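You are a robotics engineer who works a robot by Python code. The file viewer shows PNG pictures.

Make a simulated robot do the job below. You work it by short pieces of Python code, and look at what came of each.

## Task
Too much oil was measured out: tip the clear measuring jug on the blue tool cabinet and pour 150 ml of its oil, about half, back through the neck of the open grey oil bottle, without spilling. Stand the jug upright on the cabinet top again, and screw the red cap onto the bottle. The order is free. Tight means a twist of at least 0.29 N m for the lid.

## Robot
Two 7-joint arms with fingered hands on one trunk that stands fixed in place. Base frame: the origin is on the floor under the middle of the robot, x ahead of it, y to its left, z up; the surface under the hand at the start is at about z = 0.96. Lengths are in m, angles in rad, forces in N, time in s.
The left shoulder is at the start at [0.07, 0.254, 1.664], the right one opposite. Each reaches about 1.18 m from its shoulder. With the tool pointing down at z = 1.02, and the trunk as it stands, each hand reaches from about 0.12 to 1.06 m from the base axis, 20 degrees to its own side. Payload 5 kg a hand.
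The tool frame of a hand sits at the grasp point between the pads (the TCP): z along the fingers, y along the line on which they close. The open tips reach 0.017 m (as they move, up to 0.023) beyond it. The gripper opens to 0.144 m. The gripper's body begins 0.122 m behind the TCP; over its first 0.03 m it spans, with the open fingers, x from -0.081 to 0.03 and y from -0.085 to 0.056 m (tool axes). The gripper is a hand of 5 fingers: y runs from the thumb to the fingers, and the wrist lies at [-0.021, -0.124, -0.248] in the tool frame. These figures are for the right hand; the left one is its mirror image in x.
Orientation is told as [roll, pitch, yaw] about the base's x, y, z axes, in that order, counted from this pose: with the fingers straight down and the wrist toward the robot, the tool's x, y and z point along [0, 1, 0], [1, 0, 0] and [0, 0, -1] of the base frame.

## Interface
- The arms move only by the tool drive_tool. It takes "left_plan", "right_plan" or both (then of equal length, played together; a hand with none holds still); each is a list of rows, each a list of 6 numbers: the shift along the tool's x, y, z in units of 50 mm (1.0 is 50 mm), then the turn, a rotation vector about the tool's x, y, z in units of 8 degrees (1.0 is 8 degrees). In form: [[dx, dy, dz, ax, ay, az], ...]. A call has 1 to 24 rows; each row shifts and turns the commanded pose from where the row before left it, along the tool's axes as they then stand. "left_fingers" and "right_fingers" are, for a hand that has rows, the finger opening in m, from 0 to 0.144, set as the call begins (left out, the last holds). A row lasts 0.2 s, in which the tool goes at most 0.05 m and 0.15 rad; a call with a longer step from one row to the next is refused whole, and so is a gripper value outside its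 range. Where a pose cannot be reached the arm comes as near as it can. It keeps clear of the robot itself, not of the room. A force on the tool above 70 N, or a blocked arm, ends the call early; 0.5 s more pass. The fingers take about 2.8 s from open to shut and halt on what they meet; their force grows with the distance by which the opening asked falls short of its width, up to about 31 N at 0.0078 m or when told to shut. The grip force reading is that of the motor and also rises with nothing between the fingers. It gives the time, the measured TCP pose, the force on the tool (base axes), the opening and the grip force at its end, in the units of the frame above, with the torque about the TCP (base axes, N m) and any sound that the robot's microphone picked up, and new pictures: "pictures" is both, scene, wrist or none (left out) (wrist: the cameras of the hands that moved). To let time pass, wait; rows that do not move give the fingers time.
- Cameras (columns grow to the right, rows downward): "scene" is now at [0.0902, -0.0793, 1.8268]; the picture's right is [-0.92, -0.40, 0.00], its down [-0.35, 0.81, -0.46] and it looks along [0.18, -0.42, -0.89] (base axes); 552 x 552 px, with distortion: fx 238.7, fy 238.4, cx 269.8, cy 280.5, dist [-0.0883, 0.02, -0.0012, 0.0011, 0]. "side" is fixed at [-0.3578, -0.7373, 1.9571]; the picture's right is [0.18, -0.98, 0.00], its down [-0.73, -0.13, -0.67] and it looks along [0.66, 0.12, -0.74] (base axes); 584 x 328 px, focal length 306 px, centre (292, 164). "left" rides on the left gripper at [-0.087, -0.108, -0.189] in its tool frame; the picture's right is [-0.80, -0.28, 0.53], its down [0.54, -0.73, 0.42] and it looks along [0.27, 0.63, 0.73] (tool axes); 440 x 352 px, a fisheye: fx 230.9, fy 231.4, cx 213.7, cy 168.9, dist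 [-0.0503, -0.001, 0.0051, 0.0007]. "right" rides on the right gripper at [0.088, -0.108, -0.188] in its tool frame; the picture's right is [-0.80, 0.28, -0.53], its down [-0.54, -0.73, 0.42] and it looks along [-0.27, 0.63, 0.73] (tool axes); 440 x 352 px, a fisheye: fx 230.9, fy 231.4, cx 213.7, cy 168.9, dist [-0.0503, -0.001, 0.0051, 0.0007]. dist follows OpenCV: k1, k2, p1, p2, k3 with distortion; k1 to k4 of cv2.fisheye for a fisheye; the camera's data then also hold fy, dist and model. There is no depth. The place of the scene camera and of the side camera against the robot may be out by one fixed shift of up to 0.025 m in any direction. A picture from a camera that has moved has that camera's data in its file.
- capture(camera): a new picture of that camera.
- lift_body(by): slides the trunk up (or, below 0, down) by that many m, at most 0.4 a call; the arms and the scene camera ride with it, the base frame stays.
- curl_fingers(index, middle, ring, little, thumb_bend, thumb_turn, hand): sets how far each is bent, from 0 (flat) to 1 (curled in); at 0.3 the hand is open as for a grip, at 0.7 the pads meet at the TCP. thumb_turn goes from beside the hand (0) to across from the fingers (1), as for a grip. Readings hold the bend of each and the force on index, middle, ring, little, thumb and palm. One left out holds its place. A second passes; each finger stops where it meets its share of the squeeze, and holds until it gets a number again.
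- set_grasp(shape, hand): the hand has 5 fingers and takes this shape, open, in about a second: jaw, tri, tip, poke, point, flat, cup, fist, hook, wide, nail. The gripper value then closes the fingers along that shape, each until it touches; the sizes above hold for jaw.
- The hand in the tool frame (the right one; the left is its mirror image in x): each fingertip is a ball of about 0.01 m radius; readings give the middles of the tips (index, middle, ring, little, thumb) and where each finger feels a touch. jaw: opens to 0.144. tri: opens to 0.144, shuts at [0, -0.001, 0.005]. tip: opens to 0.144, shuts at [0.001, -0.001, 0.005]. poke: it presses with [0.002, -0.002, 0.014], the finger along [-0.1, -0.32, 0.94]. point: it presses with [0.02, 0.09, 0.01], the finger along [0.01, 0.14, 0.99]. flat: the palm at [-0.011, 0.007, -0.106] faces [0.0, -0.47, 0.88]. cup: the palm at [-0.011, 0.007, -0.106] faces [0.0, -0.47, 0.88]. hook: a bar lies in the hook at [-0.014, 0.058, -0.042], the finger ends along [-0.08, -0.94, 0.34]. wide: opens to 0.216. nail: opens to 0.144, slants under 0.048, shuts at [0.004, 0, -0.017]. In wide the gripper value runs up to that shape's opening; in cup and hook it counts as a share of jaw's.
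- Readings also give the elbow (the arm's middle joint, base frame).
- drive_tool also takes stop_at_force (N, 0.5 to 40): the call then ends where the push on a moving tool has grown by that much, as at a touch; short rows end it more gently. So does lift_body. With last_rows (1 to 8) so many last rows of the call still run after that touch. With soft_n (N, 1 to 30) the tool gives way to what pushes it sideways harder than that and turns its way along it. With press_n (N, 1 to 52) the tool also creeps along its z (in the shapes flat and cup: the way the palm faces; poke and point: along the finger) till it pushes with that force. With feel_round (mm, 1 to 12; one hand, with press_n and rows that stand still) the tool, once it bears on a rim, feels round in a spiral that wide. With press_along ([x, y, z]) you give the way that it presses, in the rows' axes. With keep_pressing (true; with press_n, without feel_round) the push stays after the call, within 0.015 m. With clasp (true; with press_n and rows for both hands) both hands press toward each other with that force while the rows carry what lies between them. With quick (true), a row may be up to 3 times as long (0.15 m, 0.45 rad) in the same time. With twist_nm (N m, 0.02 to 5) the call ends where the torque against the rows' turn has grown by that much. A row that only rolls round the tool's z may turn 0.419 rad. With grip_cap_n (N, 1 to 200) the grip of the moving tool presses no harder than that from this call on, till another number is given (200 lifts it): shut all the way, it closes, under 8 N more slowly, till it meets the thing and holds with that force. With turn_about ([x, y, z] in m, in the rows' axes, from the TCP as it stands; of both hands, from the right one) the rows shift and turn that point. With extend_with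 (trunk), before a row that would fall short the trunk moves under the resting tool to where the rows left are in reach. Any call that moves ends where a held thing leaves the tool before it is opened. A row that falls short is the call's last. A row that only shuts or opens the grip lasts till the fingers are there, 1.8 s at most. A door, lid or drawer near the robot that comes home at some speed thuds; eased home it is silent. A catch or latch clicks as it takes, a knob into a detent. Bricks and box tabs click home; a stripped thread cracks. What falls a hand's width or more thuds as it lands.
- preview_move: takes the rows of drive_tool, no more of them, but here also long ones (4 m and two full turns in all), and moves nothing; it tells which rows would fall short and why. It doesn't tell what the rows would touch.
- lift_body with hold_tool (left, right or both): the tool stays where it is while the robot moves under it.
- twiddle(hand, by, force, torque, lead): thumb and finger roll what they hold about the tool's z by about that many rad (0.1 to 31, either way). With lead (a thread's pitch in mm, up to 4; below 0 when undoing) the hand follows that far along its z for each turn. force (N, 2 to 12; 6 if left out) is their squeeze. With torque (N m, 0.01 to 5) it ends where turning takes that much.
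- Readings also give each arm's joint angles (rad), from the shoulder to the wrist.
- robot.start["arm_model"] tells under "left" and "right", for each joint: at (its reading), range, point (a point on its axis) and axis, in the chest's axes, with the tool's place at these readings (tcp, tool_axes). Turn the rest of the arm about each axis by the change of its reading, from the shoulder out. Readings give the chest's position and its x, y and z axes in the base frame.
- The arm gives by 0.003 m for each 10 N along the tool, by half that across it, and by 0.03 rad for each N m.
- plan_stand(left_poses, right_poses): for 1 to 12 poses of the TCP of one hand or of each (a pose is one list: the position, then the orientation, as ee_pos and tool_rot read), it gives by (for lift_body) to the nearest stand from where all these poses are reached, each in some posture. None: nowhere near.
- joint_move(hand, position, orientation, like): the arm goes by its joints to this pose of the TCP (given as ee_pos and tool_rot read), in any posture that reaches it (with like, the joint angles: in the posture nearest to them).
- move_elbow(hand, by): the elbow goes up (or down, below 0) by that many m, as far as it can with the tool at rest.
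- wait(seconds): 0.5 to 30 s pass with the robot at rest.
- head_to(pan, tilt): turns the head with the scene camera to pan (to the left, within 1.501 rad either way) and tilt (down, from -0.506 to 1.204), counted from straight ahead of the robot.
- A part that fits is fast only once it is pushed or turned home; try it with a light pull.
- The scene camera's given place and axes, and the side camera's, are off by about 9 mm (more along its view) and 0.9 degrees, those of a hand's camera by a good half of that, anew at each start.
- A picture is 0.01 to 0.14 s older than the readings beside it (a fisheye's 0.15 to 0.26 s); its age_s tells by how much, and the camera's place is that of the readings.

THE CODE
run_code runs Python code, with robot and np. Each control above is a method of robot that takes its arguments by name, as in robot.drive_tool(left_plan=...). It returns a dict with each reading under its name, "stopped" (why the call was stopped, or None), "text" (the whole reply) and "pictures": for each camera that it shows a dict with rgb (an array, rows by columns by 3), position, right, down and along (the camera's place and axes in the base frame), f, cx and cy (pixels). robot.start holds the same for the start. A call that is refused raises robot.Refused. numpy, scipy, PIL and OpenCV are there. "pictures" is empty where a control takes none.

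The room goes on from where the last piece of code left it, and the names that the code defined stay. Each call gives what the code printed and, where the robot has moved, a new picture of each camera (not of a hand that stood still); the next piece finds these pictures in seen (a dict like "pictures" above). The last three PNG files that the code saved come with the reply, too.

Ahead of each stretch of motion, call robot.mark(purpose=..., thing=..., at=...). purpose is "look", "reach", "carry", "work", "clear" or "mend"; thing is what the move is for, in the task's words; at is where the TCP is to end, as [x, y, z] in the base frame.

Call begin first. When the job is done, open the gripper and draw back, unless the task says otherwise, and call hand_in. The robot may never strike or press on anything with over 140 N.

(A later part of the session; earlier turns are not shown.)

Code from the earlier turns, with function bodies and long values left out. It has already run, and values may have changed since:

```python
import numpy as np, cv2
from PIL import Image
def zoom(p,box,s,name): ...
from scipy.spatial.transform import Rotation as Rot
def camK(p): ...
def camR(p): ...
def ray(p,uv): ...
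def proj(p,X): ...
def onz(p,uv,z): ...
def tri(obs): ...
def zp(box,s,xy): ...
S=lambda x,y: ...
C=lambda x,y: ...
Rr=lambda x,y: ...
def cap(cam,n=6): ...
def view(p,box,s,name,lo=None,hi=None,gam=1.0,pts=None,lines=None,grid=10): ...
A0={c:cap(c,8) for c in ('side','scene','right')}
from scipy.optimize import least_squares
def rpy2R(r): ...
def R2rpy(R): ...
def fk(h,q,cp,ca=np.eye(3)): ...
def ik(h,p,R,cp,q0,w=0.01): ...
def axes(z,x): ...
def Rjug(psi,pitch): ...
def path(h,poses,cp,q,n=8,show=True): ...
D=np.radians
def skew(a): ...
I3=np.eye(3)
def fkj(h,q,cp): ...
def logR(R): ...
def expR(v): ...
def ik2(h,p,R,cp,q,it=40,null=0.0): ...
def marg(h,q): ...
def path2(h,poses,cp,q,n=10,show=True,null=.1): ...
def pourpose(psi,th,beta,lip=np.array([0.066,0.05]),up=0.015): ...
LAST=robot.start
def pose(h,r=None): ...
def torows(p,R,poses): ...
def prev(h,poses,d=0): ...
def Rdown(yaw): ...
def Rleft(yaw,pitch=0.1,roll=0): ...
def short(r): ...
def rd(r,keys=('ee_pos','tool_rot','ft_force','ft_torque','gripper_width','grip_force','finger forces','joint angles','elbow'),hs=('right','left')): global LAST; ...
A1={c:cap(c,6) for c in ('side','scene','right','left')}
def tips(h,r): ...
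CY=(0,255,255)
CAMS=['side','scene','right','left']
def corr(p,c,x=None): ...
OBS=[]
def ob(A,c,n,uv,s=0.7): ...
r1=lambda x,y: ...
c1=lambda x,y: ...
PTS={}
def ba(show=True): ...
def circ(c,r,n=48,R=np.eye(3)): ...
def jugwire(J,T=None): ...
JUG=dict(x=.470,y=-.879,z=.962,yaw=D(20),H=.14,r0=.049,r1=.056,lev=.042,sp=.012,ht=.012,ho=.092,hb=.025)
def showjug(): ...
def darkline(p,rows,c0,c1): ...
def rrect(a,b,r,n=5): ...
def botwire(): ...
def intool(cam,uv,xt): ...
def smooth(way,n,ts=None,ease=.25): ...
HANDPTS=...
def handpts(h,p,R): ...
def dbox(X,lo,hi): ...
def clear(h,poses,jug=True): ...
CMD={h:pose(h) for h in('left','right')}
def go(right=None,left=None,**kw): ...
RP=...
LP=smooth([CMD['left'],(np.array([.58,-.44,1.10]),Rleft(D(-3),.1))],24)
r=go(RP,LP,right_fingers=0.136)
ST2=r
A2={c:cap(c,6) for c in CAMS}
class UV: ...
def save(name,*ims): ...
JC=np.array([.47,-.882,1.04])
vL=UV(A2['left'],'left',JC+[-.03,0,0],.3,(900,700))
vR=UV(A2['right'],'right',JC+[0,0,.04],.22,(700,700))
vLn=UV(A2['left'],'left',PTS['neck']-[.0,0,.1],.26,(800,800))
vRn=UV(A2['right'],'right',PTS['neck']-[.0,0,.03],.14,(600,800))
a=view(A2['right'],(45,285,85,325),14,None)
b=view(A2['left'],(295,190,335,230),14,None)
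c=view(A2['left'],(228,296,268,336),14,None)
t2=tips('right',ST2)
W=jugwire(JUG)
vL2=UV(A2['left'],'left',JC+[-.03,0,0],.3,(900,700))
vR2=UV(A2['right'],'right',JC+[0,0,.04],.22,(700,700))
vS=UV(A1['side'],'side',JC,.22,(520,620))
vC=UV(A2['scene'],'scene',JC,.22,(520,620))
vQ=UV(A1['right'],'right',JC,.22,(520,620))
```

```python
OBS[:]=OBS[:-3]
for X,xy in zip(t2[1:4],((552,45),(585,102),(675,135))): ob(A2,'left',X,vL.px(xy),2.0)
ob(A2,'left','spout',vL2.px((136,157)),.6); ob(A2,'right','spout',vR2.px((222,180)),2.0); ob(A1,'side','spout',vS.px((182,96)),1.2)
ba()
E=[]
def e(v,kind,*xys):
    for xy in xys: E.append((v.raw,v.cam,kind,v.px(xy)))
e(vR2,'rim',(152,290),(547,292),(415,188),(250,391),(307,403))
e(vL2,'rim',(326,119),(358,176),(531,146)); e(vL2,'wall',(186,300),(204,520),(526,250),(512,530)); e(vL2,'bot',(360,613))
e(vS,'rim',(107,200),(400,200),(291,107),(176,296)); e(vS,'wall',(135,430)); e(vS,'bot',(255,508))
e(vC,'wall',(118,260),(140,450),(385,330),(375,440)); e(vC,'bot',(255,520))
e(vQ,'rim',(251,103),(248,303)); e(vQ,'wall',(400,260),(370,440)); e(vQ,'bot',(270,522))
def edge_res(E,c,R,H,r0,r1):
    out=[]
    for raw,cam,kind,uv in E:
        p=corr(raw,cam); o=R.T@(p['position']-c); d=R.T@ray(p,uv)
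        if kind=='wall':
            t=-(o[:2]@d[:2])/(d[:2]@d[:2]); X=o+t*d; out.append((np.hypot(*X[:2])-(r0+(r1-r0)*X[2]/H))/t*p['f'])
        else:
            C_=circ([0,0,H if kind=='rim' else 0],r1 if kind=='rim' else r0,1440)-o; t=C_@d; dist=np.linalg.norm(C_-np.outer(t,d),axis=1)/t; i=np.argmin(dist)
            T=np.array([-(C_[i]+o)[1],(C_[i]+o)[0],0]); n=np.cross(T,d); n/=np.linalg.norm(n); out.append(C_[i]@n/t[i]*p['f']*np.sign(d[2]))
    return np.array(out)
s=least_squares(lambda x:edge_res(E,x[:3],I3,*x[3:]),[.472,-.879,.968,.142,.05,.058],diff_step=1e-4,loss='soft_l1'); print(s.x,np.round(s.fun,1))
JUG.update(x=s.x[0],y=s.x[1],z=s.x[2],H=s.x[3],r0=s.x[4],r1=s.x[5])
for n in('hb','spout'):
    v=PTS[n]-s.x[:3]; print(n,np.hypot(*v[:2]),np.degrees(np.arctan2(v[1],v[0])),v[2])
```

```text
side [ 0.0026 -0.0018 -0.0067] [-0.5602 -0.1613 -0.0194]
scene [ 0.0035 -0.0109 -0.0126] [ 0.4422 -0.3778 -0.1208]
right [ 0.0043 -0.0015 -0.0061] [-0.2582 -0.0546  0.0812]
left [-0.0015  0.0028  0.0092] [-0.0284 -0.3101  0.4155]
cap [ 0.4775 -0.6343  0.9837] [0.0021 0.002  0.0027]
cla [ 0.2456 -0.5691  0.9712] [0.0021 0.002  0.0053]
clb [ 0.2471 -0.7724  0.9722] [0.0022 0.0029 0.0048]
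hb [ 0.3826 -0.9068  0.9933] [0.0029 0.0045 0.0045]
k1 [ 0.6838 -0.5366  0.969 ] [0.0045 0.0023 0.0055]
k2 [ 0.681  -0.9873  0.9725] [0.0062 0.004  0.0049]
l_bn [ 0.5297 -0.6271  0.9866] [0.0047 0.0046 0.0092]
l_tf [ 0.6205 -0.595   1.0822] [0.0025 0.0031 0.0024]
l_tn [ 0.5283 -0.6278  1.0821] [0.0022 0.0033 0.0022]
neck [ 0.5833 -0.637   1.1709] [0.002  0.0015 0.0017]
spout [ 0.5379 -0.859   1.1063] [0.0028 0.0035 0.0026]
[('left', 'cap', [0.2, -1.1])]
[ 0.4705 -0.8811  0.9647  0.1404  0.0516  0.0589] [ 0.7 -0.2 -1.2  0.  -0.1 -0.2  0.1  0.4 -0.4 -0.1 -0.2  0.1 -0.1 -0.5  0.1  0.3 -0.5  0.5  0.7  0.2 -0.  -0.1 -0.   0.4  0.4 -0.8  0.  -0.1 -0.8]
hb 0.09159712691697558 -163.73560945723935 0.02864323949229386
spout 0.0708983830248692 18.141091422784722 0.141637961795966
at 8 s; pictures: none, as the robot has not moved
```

```python
JUG.update(yaw=D(17),sp=.0125,ho=.092,hb=.028,lev=.040,ht=.013)
def go(right=None,left=None,**kw):
    a={}
    for h,P in (('right',right),('left',left)):
        if P is not None: a[h+'_plan']=torows(*pose(h),P)
    r=robot.drive_tool(**a,**kw)
    for h,P in (('right',right),('left',left)):
        if P is not None:
            m=pose(h,r); print(h,'miss mm',np.round((m[0]-P[-1][0])*1e3,1),'deg',np.round(np.degrees(logR(m[1]@P[-1][1].T)),2))
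    rd(r,hs=[h for h,P in (('right',right),('left',left)) if P is not None])
    for l in r['text'].split('\n'):
        if not l.startswith(('left_','right_','clock','chest','trunk travel','head')): print('  >',l)
    return r
Rg=Rjug(D(12),D(18)); Pg=np.array([JUG['x'],JUG['y'],1.061])-.003*np.array([np.cos(D(12)),np.sin(D(12)),0])
RP=smooth([pose('right'),(np.array([.425,-.880,1.085]),Rg),(Pg,Rg)],12,ts=[0,.55,1],ease=.35)
HANDPTS[:4,1]-=.004; HANDPTS[4,1]+=.004; HANDPTS[5:8,1]-=.003
print(clear('right',RP))
robot.mark(purpose='reach',thing='clear measuring jug',at=Pg.tolist())
r=go(RP); ST3=r
A3={c:cap(c,6) for c in CAMS}
W=jugwire(JUG); t3=tips('right',r)
vL3=UV(A3['left'],'left',JC+[-.05,0,0],.32,(900,700)); vR3=UV(A3['right'],'right',JC+[0,0,.04],.22,(700,700))
save('a.png',vL3.img(gam=1.2,lines=W,pts=[(t3,CY)]),vR3.img(gam=1.2,lines=W,pts=[(t3,CY)]))
vS3=UV(A3['side'],'side',JC,.3,(700,700)); vC3=UV(A3['scene'],'scene',JC,.3,(700,700))
save('b.png',vS3.img(lines=W),vC3.img(lines=W))
```

```text
{'wall': (0.011, 8, 5), 'front': (0.398, 11, 0), 'top': (0.032, 11, 3), 'box': (-0.002, 10, 13), 'bottle': (0.138, 11, 4), 'jug': (0.006, 7, 0), 'handle': (0.008, 11, 11)}
right miss mm [ 0.9 -0.9 -0.7] deg [0.02 0.16 0.19]
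t 11.1 stopped None chest [0.0041, -0.0069, 1.5125]
right {'ee_pos': [0.4685, -0.8826, 1.0603], 'tool_rot': [1.254, 0.001, -1.358], 'ft_force': [0.9, 0.6, 0.4], 'ft_torque': [0.02, 0.0, 0.0], 'gripper_width': 0.1351, 'grip_force': 0.0, 'finger forces': [0.1, 0.0, 0.0, 0.0, 0.0, 0.1], 'joint angles': [2.264, 2.307, -2.543, 1.559, 1.29, 0.138, 1.187], 'elbow': [-0.1431, -0.6146, 1.2998]}
  > right joints allow a turn about the tool's z of: [2.618, 0.0]
at 11 s; pictures: scene, right, side, a.png, b.png
```

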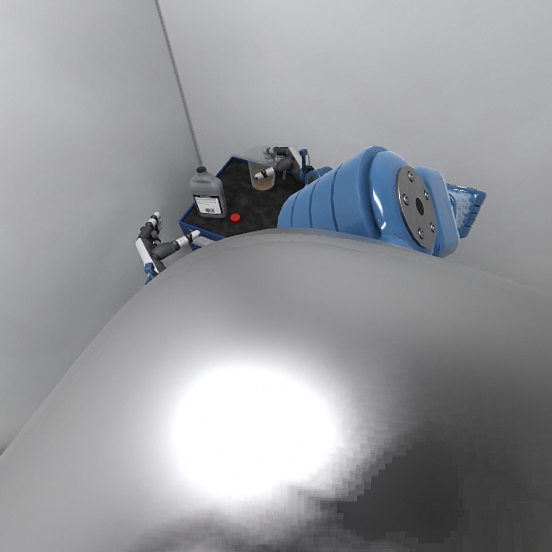

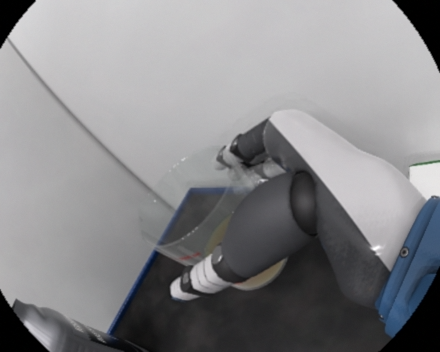

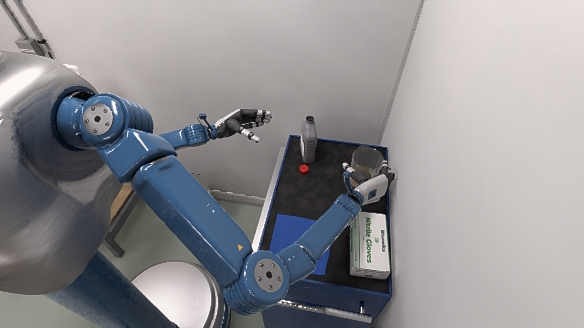

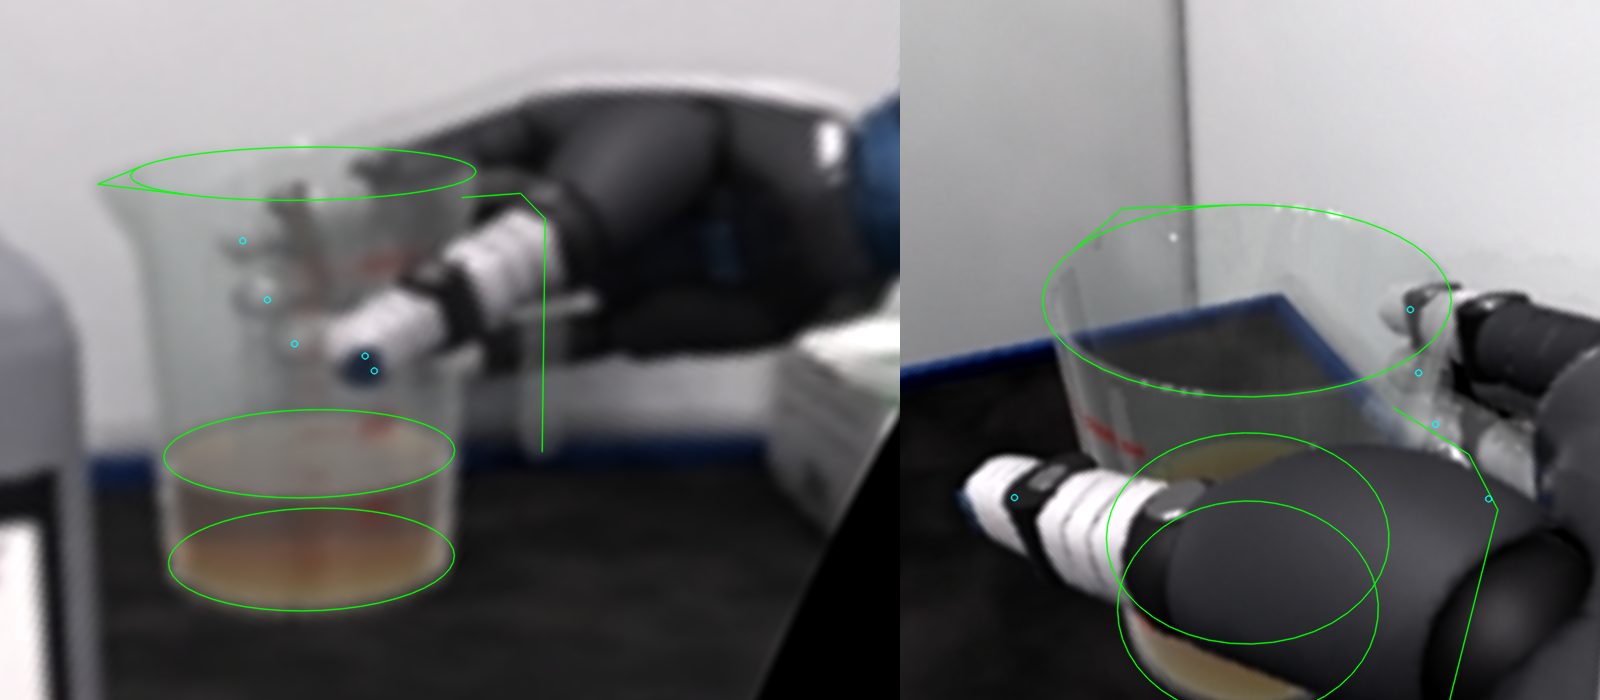

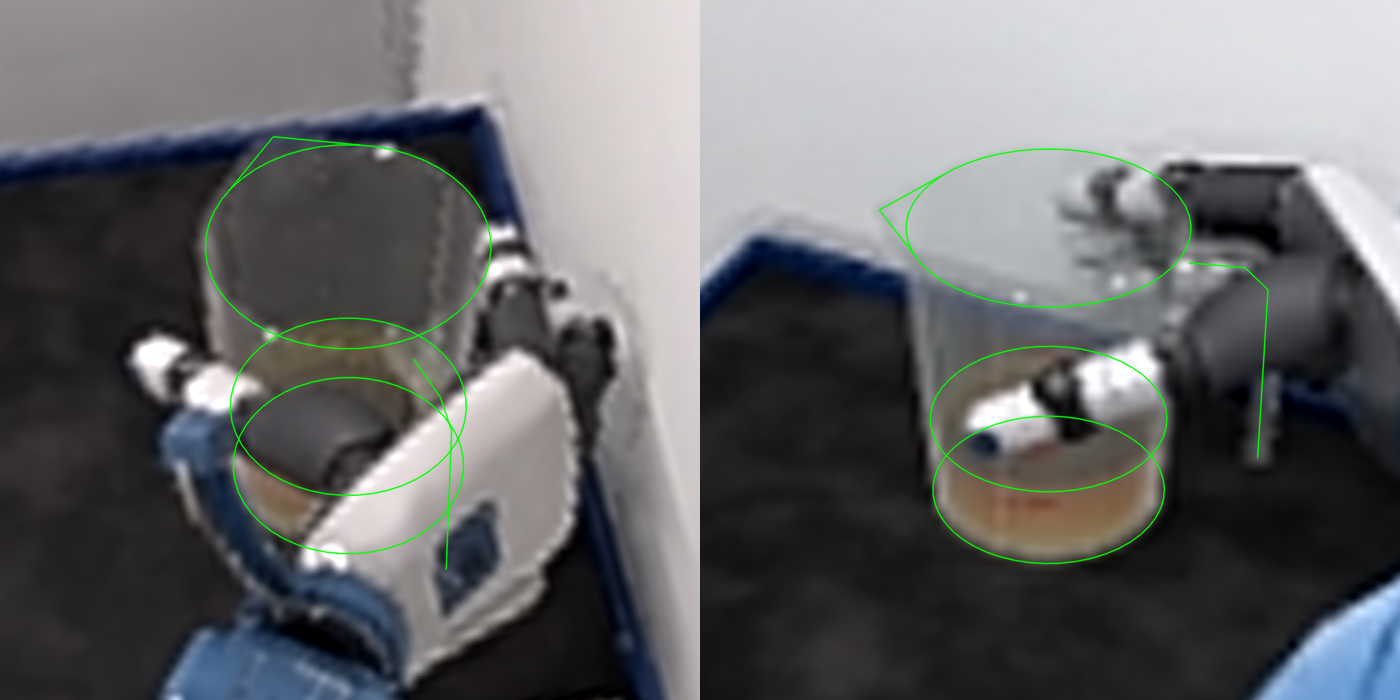

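```python
w0=robot.wait(seconds=3); print([l for l in w0['text'].split('\n') if 'force' in l or 'torque' in l or 'mean' in l])
r=robot.drive_tool(right_plan=[[0]*6]*6,right_fingers=0.0); rd(r,hs=['right']); print(r['text']); ST4=r
A4={c:cap(c,6) for c in CAMS}
t4=tips('right',r)
vL4=UV(A4['left'],'left',JC+[-.05,0,0],.32,(900,700)); vR4=UV(A4['right'],'right',JC+[0,0,.04],.22,(700,700))
save('a.png',vL4.img(gam=1.2,lines=W,pts=[(t4,CY)]),vR4.img(gam=1.2,lines=W,pts=[(t4,CY)]))
```

```text
['left_ft_force: [0.0, -0.1, 0.5]', 'left_mean force: [0.05, -0.19, 0.1]', 'left_ft_torque: [0.02, -0.01, 0.0]', 'left_grip_force: 0.2', 'left_finger forces: [0.1, 0.0, 0.0, 0.0, 0.0, 0.1]', 'right_ft_force: [0.6, -0.2, 1.1]', 'right_mean force: [-0.09, -0.17, 0.0]', 'right_ft_torque: [-0.01, 0.0, -0.01]', 'right_grip_force: 0.0', 'right_finger forces: [0.1, 0.0, 0.0, 0.0, 0.1, 0.0]']
t 16.7 stopped None chest [0.004, -0.0067, 1.5125]
right {'ee_pos': [0.4686, -0.8823, 1.0603], 'tool_rot': [1.256, -0.002, -1.36], 'ft_force': [-0.5, -0.1, -0.1], 'ft_torque': [-0.1, -0.03, 0.0], 'gripper_width': 0.1078, 'grip_force': 30.7, 'finger forces': [14.5, 10.0, 4.1, 0.0, 28.9, 0.0], 'joint angles': [2.267, 2.311, -2.541, 1.559, 1.288, 0.134, 1.182], 'elbow': [-0.1392, -0.6138, 1.2976]}
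clock: 16.7
left_ee_pos: [0.577, -0.4393, 1.0999]
left_tool_rot: [-1.471, -0.001, -0.053]
left_ft_force: [-0.1, -0.8, 0.5]
left_mean force: [0.03, -0.09, 0.24]
left_ft_torque: [-0.01, -0.02, 0.0]
left_gripper_width: 0.1437
left_grip_force: 0.0
left_shape: jaw
left_bend: [0.3, 0.3, 0.3, 0.3, 0.3, 0.97]
left_finger forces: [0.0, 0.0, 0.0, 0.0, 0.1, 0.0]
left_fingertips: [[-0.0088, 0.0812, 0.0044], [0.0167, 0.0819, 0.0065], [0.0389, 0.0838, -0.0005], [0.0606, 0.08, -0.0269], [0.0006, -0.0829, 0.0031]]
left_joint angles: [0.401, -0.035, -1.114, 1.478, -0.314, -0.239, 2.168]
left_elbow: [0.2653, 0.2018, 1.0911]
right_ee_pos: [0.4686, -0.8823, 1.0603]
right_tool_rot: [1.256, -0.002, -1.36]
right_ft_force: [-0.5, -0.1, -0.1]
right_mean force: [-0.07, 0.37, 0.02]
right_ft_torque: [-0.1, -0.03, 0.0]
right_gripper_width: 0.1078
right_grip_force: 30.7
right_shape: jaw
right_bend: [0.38, 0.4, 0.41, 0.42, 0.42, 0.99]
right_finger forces: [14.5, 10.0, 4.1, 0.0, 28.9, 0.0]
right_fingertips: [[0.0093, 0.0667, 0.0067], [-0.017, 0.0653, 0.0056], [-0.0391, 0.0622, 0.0004], [-0.0607, 0.063, -0.0196], [0.0011, -0.0614, 0.0055]]
right_touch: [[0.0085, 0.0606, 0.0055], [-0.0151, 0.0579, 0.0065], [-0.0391, 0.0553, 0.0013], -, [0.0001, -0.0549, 0.0026]]
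right_joint angles: [2.267, 2.311, -2.541, 1.559, 1.288, 0.134, 1.182]
right_elbow: [-0.1392, -0.6138, 1.2976]
right joints allow a turn about the tool's z of: [2.618, 0.0]
trunk travel left (down, up): [-0.612, 0.328]
chest position: [0.004, -0.0067, 1.5125]
chest axes: [[1.0, 0.0, -0.0025], [0.0, 1.0, 0.004], [0.0025, -0.004, 1.0]]
head pan, tilt: [-1.164, 1.087]
at 17 s; pictures: scene, right, side, a.png
```

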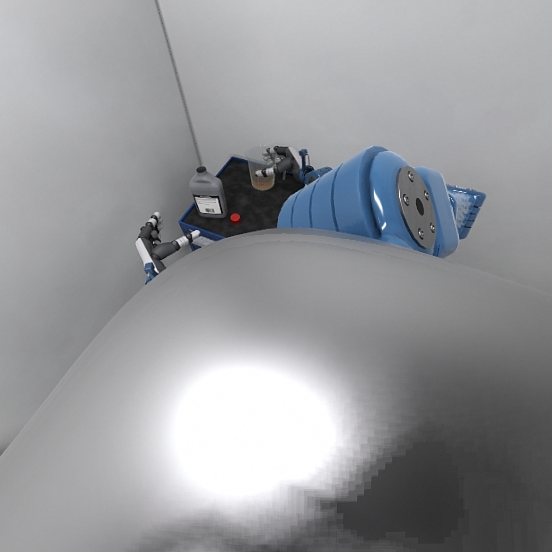

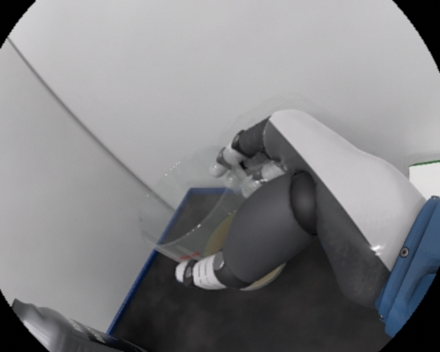

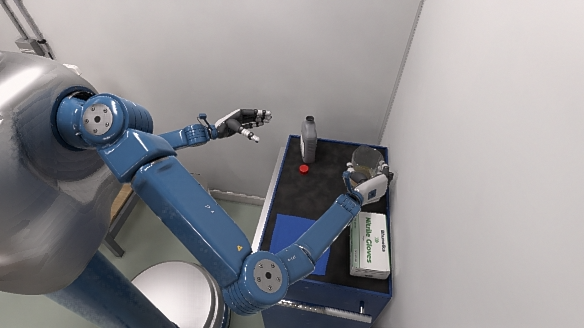

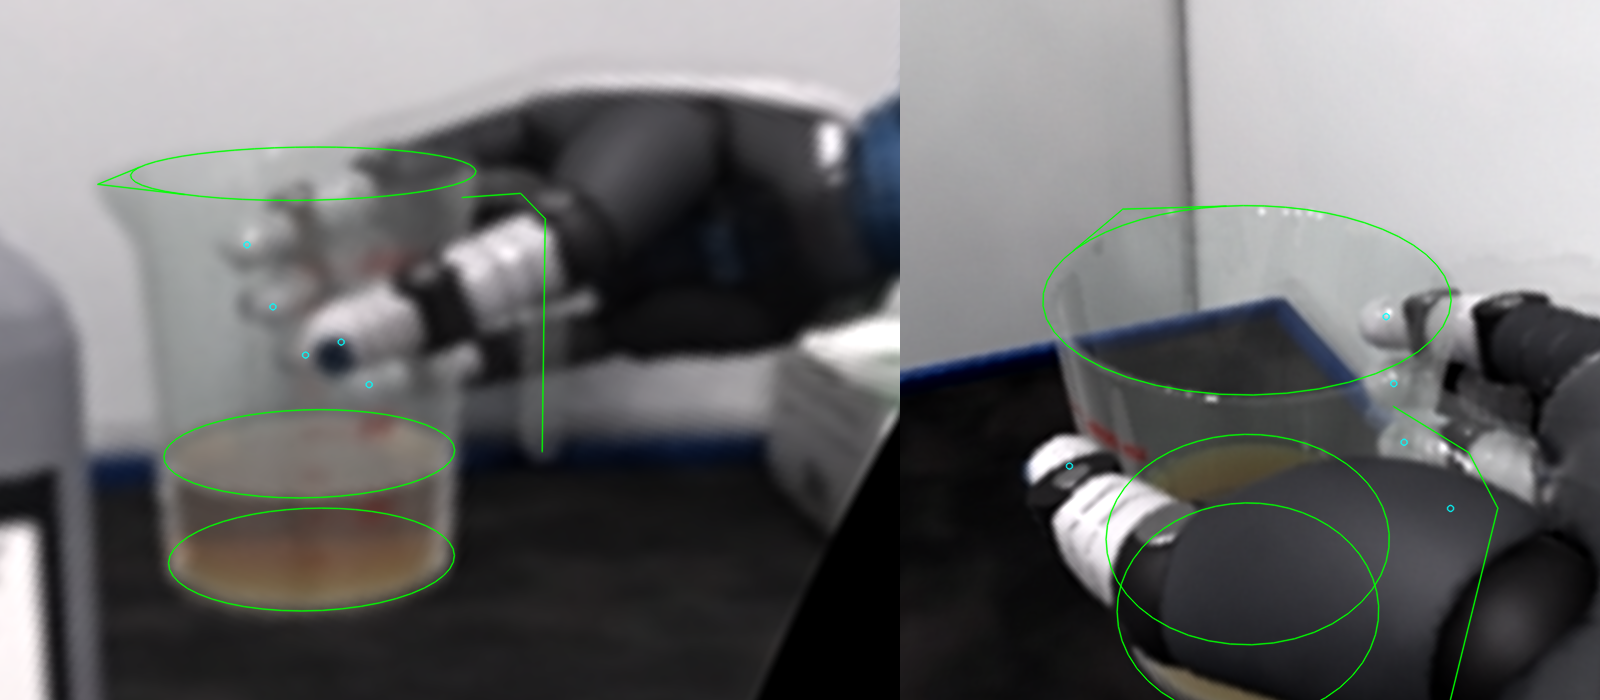

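```python
def vol(th,hc,rc,r0=.0495,r1=.057,hb=.003,H=.14):
    z=np.linspace(hb,H,600); r=r0+(r1-r0)*z/H; x0=np.clip((rc+(z-hc)/np.tan(th))/r,-1,1)
    return np.trapezoid(r*r*(np.arccos(x0)-x0*np.sqrt(1-x0*x0)),z)*1e6
for th in range(56,82,2):
    print(th,[round(v) for v in (vol(D(th),.14,.057),min(vol(D(th),.14,.0695),vol(D(th),.118,.0558)),vol(D(th),.14,.0695))])
p4,R4=pose('right',ST4); Rj=Rot.from_euler('z',JUG['yaw']).as_matrix()
JT=[R4.T@(np.array([JUG['x'],JUG['y'],JUG['z']])-p4),R4.T@Rj]   # jug base and axes in the tool frame
LIP=np.array([JUG['r1']+JUG['sp'],0,JUG['H']])
def jugR(psi,th): return Rot.from_euler('z',psi).as_matrix()@Rot.from_euler('y',th).as_matrix()
def tool_for(X,Rj,pt=None):
    pt=LIP if pt is None else pt; R=Rj@JT[1].T; return np.array(X)-R@(JT[0]+JT[1]@pt),R
def jugpose(p,R): return p+R@JT[0],R@JT[1]
def jugclear(poses):
    m={}
    P=np.vstack([circ([0,0,h],np.interp(h,[0,.14],[.052,.059]),24) for h in np.linspace(0,.14,15)]+[[LIP]])
    for i,(p,R) in enumerate(poses):
        c,Rj=jugpose(p,R); X=P@Rj.T+c
        Y=(X-PTS['neck'])@Rot.from_euler('z',D(20)).as_matrix()
        db=np.min([dbox(Y,[-a,-b,-.3],[a,b,h]) for a,b,h in((.017,.017,0),(.028,.024,-.017),(.042,.028,-.032),(.06,.033,-.047))],0)
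        for k,v in dict(bottle=db.min(),wall=X[:,1].min()+1,top=X[:,2].min()-.965).items():
            if k not in m or v<m[k][0]: m[k]=(round(float(v),3),i)
    return m
cp=np.array(LAST['chest position']); qn=np.array(LAST['right_joint angles'])
NECK=PTS['neck']
for ps in (65,75,85):
    psi=D(ps); dv=np.array([np.cos(psi),np.sin(psi),0])
    way=[(p4,R4),(p4+[0.002,.008,.05],R4),tool_for(NECK-dv*.10+[0,0,.05],jugR(D(17)+(psi-D(17))*.6,D(22))),tool_for(NECK-dv*.012+[0,0,.025],jugR(psi,D(52)))]
    RP=smooth(way,24,ts=[0,.18,.62,1])
    print(ps,clear('right',RP[2:],jug=False),jugclear(RP))
    q,E_,M=path2('right',RP[5::6]+[tool_for(NECK+[0,0,.01],jugR(psi,D(t))) for t in(62,70,78)],cp,qn,n=6)
```

```text
56 [463, 312, 324]
58 [418, 281, 281]
60 [376, 241, 241]
62 [334, 203, 203]
64 [294, 168, 168]
66 [257, 136, 136]
68 [221, 107, 107]
70 [187, 80, 80]
72 [155, 57, 57]
74 [125, 37, 37]
76 [97, 21, 21]
78 [72, 9, 9]
80 [49, 2, 2]
65 {'wall': (0.012, 0, 5), 'front': (0.271, 21, 0), 'top': (0.047, 0, 3), 'box': (0.012, 0, 13), 'bottle': (0.089, 21, 4)} {'bottle': (0.025, 23), 'wall': (0.06, 0), 'top': (0.002, 0)}
[ 2.35  2.45 -2.39  1.67  1.22 -0.1   1.12] err 0.000 marg 0.05 elbow [-0.16 -0.57  1.25] wrist [ 0.2  -0.8   1.17]
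[ 1.26  2.03 -1.92  1.78  1.13  0.24  1.58] err 0.000 marg 0.18 elbow [-0.11 -0.69  1.56] wrist [ 0.22 -0.82  1.3 ]
[ 0.47  2.07 -1.23  1.86  0.72  0.19  1.87] err 0.000 marg 0.50 elbow [-0.01 -0.68  1.69] wrist [ 0.3  -0.8   1.41]
[ 0.12  2.14 -0.88  1.91  0.61  0.05  1.88] err 0.000 marg 0.43 elbow [ 0.06 -0.67  1.74] wrist [ 0.37 -0.75  1.45]
[ 0.03  2.18 -0.76  2.    0.63 -0.16  1.83] err 0.000 marg 0.39 elbow [ 0.08 -0.65  1.76] wrist [ 0.39 -0.69  1.46]
[-0.03  2.22 -0.66  2.05  0.7  -0.32  1.74] err 0.000 marg 0.34 elbow [ 0.1  -0.64  1.78] wrist [ 0.41 -0.66  1.47]
[-0.04  2.21 -0.57  2.1   0.79 -0.52  1.59] err 0.000 marg 0.34 elbow [ 0.11 -0.64  1.78] wrist [ 0.43 -0.62  1.48]
75 {'wall': (0.012, 0, 5), 'front': (0.252, 21, 0), 'top': (0.047, 0, 3), 'box': (0.012, 0, 13), 'bottle': (0.089, 21, 4)} {'bottle': (0.025, 23), 'wall': (0.06, 0), 'top': (0.002, 0)}
[ 2.35  2.45 -2.39  1.67  1.22 -0.1   1.12] err 0.000 marg 0.05 elbow [-0.16 -0.57  1.25] wrist [ 0.2  -0.8   1.17]
[ 1.13  1.97 -1.84  1.69  0.94  0.34  1.8 ] err 0.000 marg 0.16 elbow [-0.07 -0.7   1.57] wrist [ 0.23 -0.85  1.3 ]
[ 0.39  2.   -1.13  1.71  0.36  0.35  2.16] err 0.000 marg 0.57 elbow [ 0.02 -0.69  1.67] wrist [ 0.33 -0.84  1.41]
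[ 0.08  2.09 -0.83  1.79  0.19  0.23  2.17] err 0.000 marg 0.48 elbow [ 0.07 -0.68  1.72] wrist [ 0.39 -0.78  1.45]
[-0.04  2.18 -0.73  1.9   0.19  0.03  2.15] err 0.000 marg 0.39 elbow [ 0.1  -0.65  1.76] wrist [ 0.4  -0.73  1.46]
[-0.13  2.27 -0.67  1.98  0.24 -0.1   2.1 ] err 0.000 marg 0.29 elbow [ 0.13 -0.63  1.8 ] wrist [ 0.41 -0.69  1.47]
[-0.19  2.36 -0.61  2.04  0.35 -0.23  2.  ] err 0.000 marg 0.21 elbow [ 0.15 -0.6   1.82] wrist [ 0.42 -0.65  1.48]
85 {'wall': (0.012, 0, 5), 'front': (0.231, 21, 5), 'top': (0.047, 0, 3), 'box': (0.012, 0, 13), 'bottle': (0.09, 21, 4)} {'bottle': (0.025, 23), 'wall': (0.06, 0), 'top': (0.002, 0)}
[ 2.35  2.45 -2.39  1.67  1.22 -0.1   1.12] err 0.000 marg 0.05 elbow [-0.16 -0.57  1.25] wrist [ 0.2  -0.8   1.17]
[ 1.06  1.91 -1.78  1.59  0.78  0.42  1.96] err 0.000 marg 0.15 elbow [-0.04 -0.71  1.57] wrist [ 0.25 -0.88  1.3 ]
[ 0.42  1.9  -1.06  1.55  0.04  0.51  2.36] err 0.000 marg 0.64 elbow [ 0.03 -0.71  1.63] wrist [ 0.36 -0.87  1.41]
[ 0.14  1.97 -0.77  1.65 -0.19  0.42  2.37] err 0.000 marg 0.59 elbow [ 0.07 -0.7   1.68] wrist [ 0.42 -0.81  1.45]
[ 0.    2.09 -0.7   1.8  -0.19  0.21  2.36] err 0.000 marg 0.47 elbow [ 0.09 -0.67  1.73] wrist [ 0.42 -0.76  1.46]
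[-0.1   2.21 -0.66  1.89 -0.14  0.06  2.31] err 0.000 marg 0.36 elbow [ 0.12 -0.64  1.77] wrist [ 0.43 -0.72  1.47]
[-0.18  2.32 -0.62  1.98 -0.06 -0.09  2.24] err 0.000 marg 0.24 elbow [ 0.15 -0.61  1.81] wrist [ 0.43 -0.67  1.48]
at 17 s; pictures: none, as the robot has not moved
```

```python
PSI=D(63); dv=np.array([np.cos(PSI),np.sin(PSI),0]); lv=np.array([-dv[1],dv[0],0])
way=[(p4,R4),(p4+[0.002,.008,.045],R4),tool_for(NECK-dv*.10+[0,0,.045],jugR(D(17)+(PSI-D(17))*.6,D(20))),tool_for(NECK-dv*.012+[0,0,.025],jugR(PSI,D(48)))]
RP=smooth(way,24,ts=[0,.18,.62,1],ease=.2)
c1,c2=clear('right',RP[2:],jug=False),jugclear(RP[2:]); pv=short(robot.preview_move(right_plan=torows(*pose('right'),RP))); print(c1,c2,pv)
assert min(v[0] for v in list(c1.values())+list(c2.values()))>0.005 and pv=='ok'
robot.mark(purpose='carry',thing='clear measuring jug',at=RP[-1][0].tolist())
r=go(RP); ST5=r; print(r['right_touch'],r['right_fingertips'])
A5={c:cap(c,6) for c in CAMS}
def wires(r):
    return jugwire(JUG,jugpose(*pose('right',r)))[:2]+jugwire(JUG,jugpose(*pose('right',r)))[3:]+[(circ(NECK,.0165),CY)]
W=wires(r); jc=jugpose(*pose('right'))[0]+jugpose(*pose('right'))[1][:,2]*.09
vL5=UV(A5['left'],'left',jc,.26,(800,800)); 
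save('a.png',vL5.img(gam=1.2,lines=W),view(corr(A5['right'],'right'),(100,120,300,320),4,None,lines=W,grid=20))
save('b.png',view(A4['right'],(120,130,300,310),4,None,grid=20),view(A5['right'],(120,130,300,310),4,None,grid=20))
```

```text
{'wall': (0.012, 0, 5), 'front': (0.276, 21, 0), 'top': (0.047, 0, 3), 'box': (0.013, 0, 13), 'bottle': (0.086, 21, 4)} {'bottle': (0.024, 21), 'wall': (0.061, 0), 'top': (0.015, 0)} ok
right miss mm [0.9 0.4 1.3] deg [ 0.08  0.03 -0.15]
t 23.1 stopped None chest [0.0057, -0.0056, 1.5137]
right {'ee_pos': [0.5418, -0.721, 1.2218], 'tool_rot': [0.421, -0.064, -0.53], 'ft_force': [0.2, -0.1, -4.6], 'ft_torque': [0.14, -0.06, -0.01], 'gripper_width': 0.105, 'grip_force': 30.9, 'finger forces': [15.2, 8.6, 3.9, 0.0, 28.2, 0.0], 'joint angles': [0.223, 2.1, -0.956, 1.909, 0.503, 0.056, 2.005], 'elbow': [0.0437, -0.6699, 1.7269]}
  > right joints allow a turn about the tool's z of: [0.698, -6.283]
[[0.0087, 0.0604, 0.0056], [-0.0167, 0.057, 0.0057], [-0.0387, 0.0549, 0.0003], None, [0.0008, -0.054, 0.0014]] [[0.008, 0.0659, 0.006], [-0.0158, 0.0652, 0.0053], [-0.0397, 0.0633, 0.0002], [-0.0607, 0.063, -0.0196], [0.0012, -0.0608, 0.0039]]
at 23 s; pictures: scene, right, side, a.png, b.png
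```

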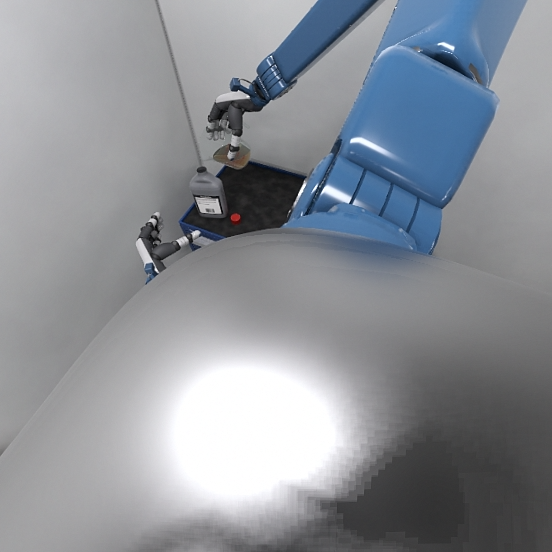

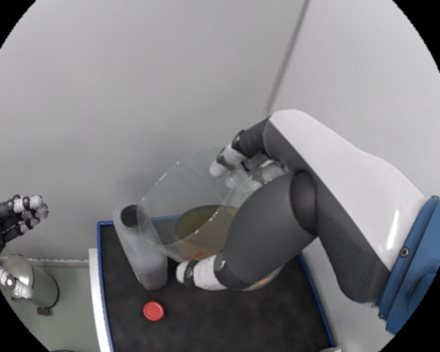

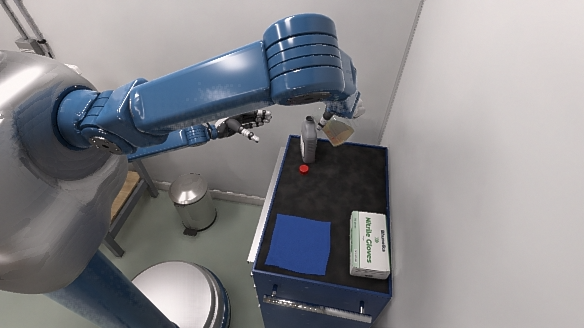

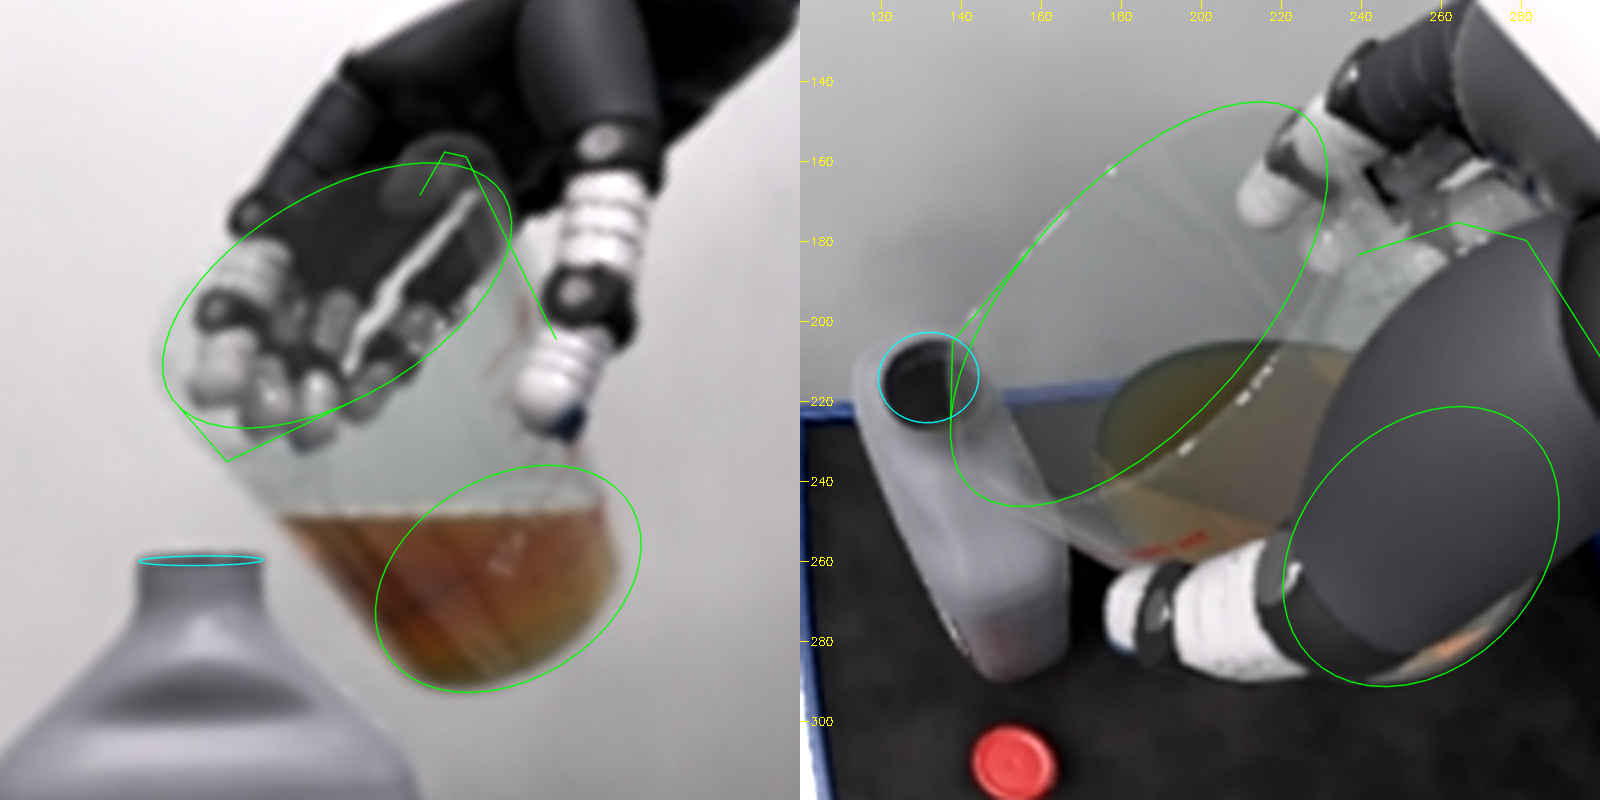

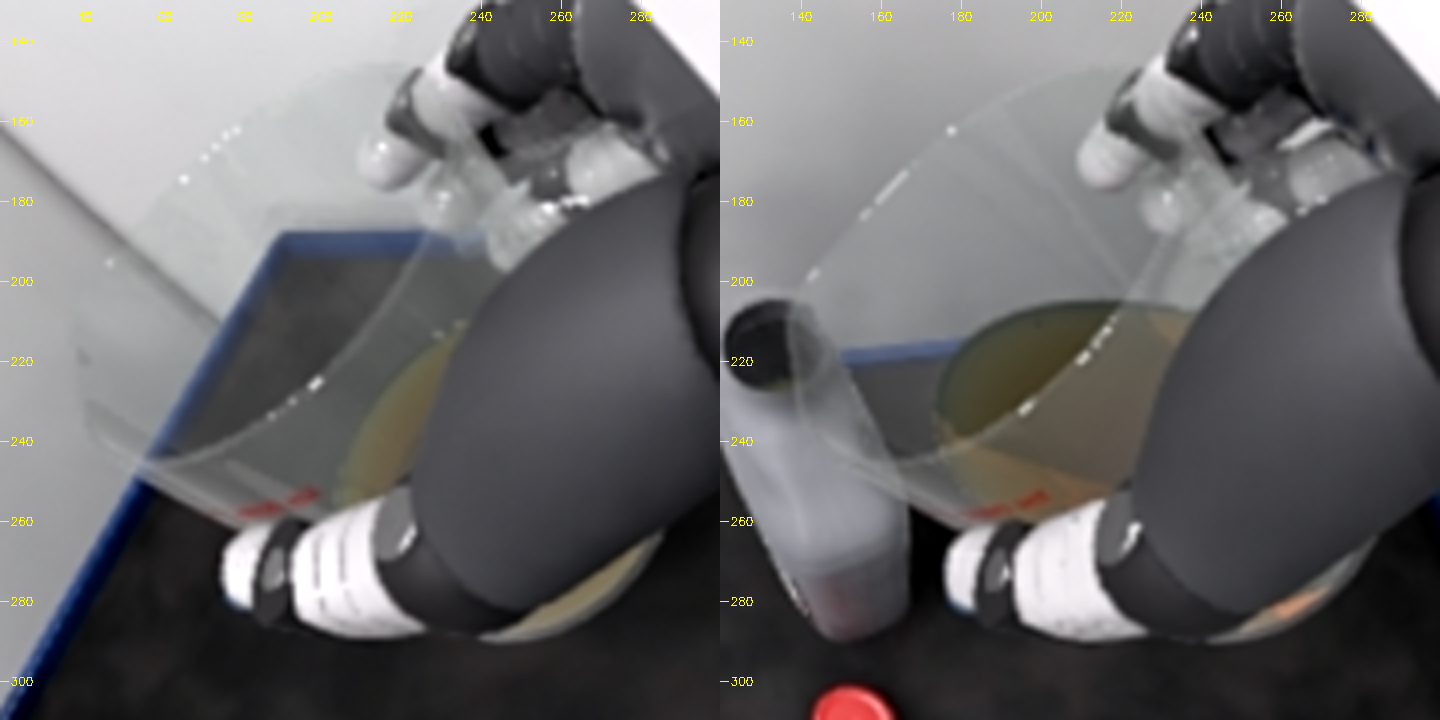

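```python
w1=robot.wait(seconds=12); print(w1['right_mean force'],w1['left_mean force'],w1['right_ft_torque'],w1['right_finger forces'],w1['right_ee_pos'],w1['right_tool_rot']); LAST=w1; ST5=w1
A5={c:cap(c,12) for c in CAMS}
save('a.png',view(A5['right'],(112,160,192,260),9,None),view(A3['right'],(125,160,205,260),9,None,lo=120,hi=200))
vL5=UV(A5['left'],'left',NECK+[0,0,.04]-dv*.03,.15,(800,800)); 
save('b.png',vL5.img(lo=120,hi=235,gam=1.3),view(A5['right'],(135,292,172,329),20,None)[:,:].copy().repeat(1,0)[:740,:740].__class__(cv2.resize(view(A5['right'],(135,292,172,329),20,None),(800,800)).shape,np.uint8,cv2.resize(view(A5['right'],(135,292,172,329),20,None),(800,800)).tobytes()))
W=wires(ST5)
vS5=UV(A5['side'],'side',jc,.26,(700,700)); vC5=UV(A5['scene'],'scene',jc,.26,(700,700))
save('c.png',vS5.img(lines=W),vC5.img(lines=W))
```

```text
[0.01, 0.01, -4.21] [0.06, 0.0, 0.0] [0.11, -0.09, -0.02] [15.5, 8.5, 3.2, 0.0, 27.6, 0.1] [0.5418, -0.7209, 1.2217] [0.421, -0.064, -0.53]
at 35 s; pictures: scene, side, a.png, b.png, c.png
```

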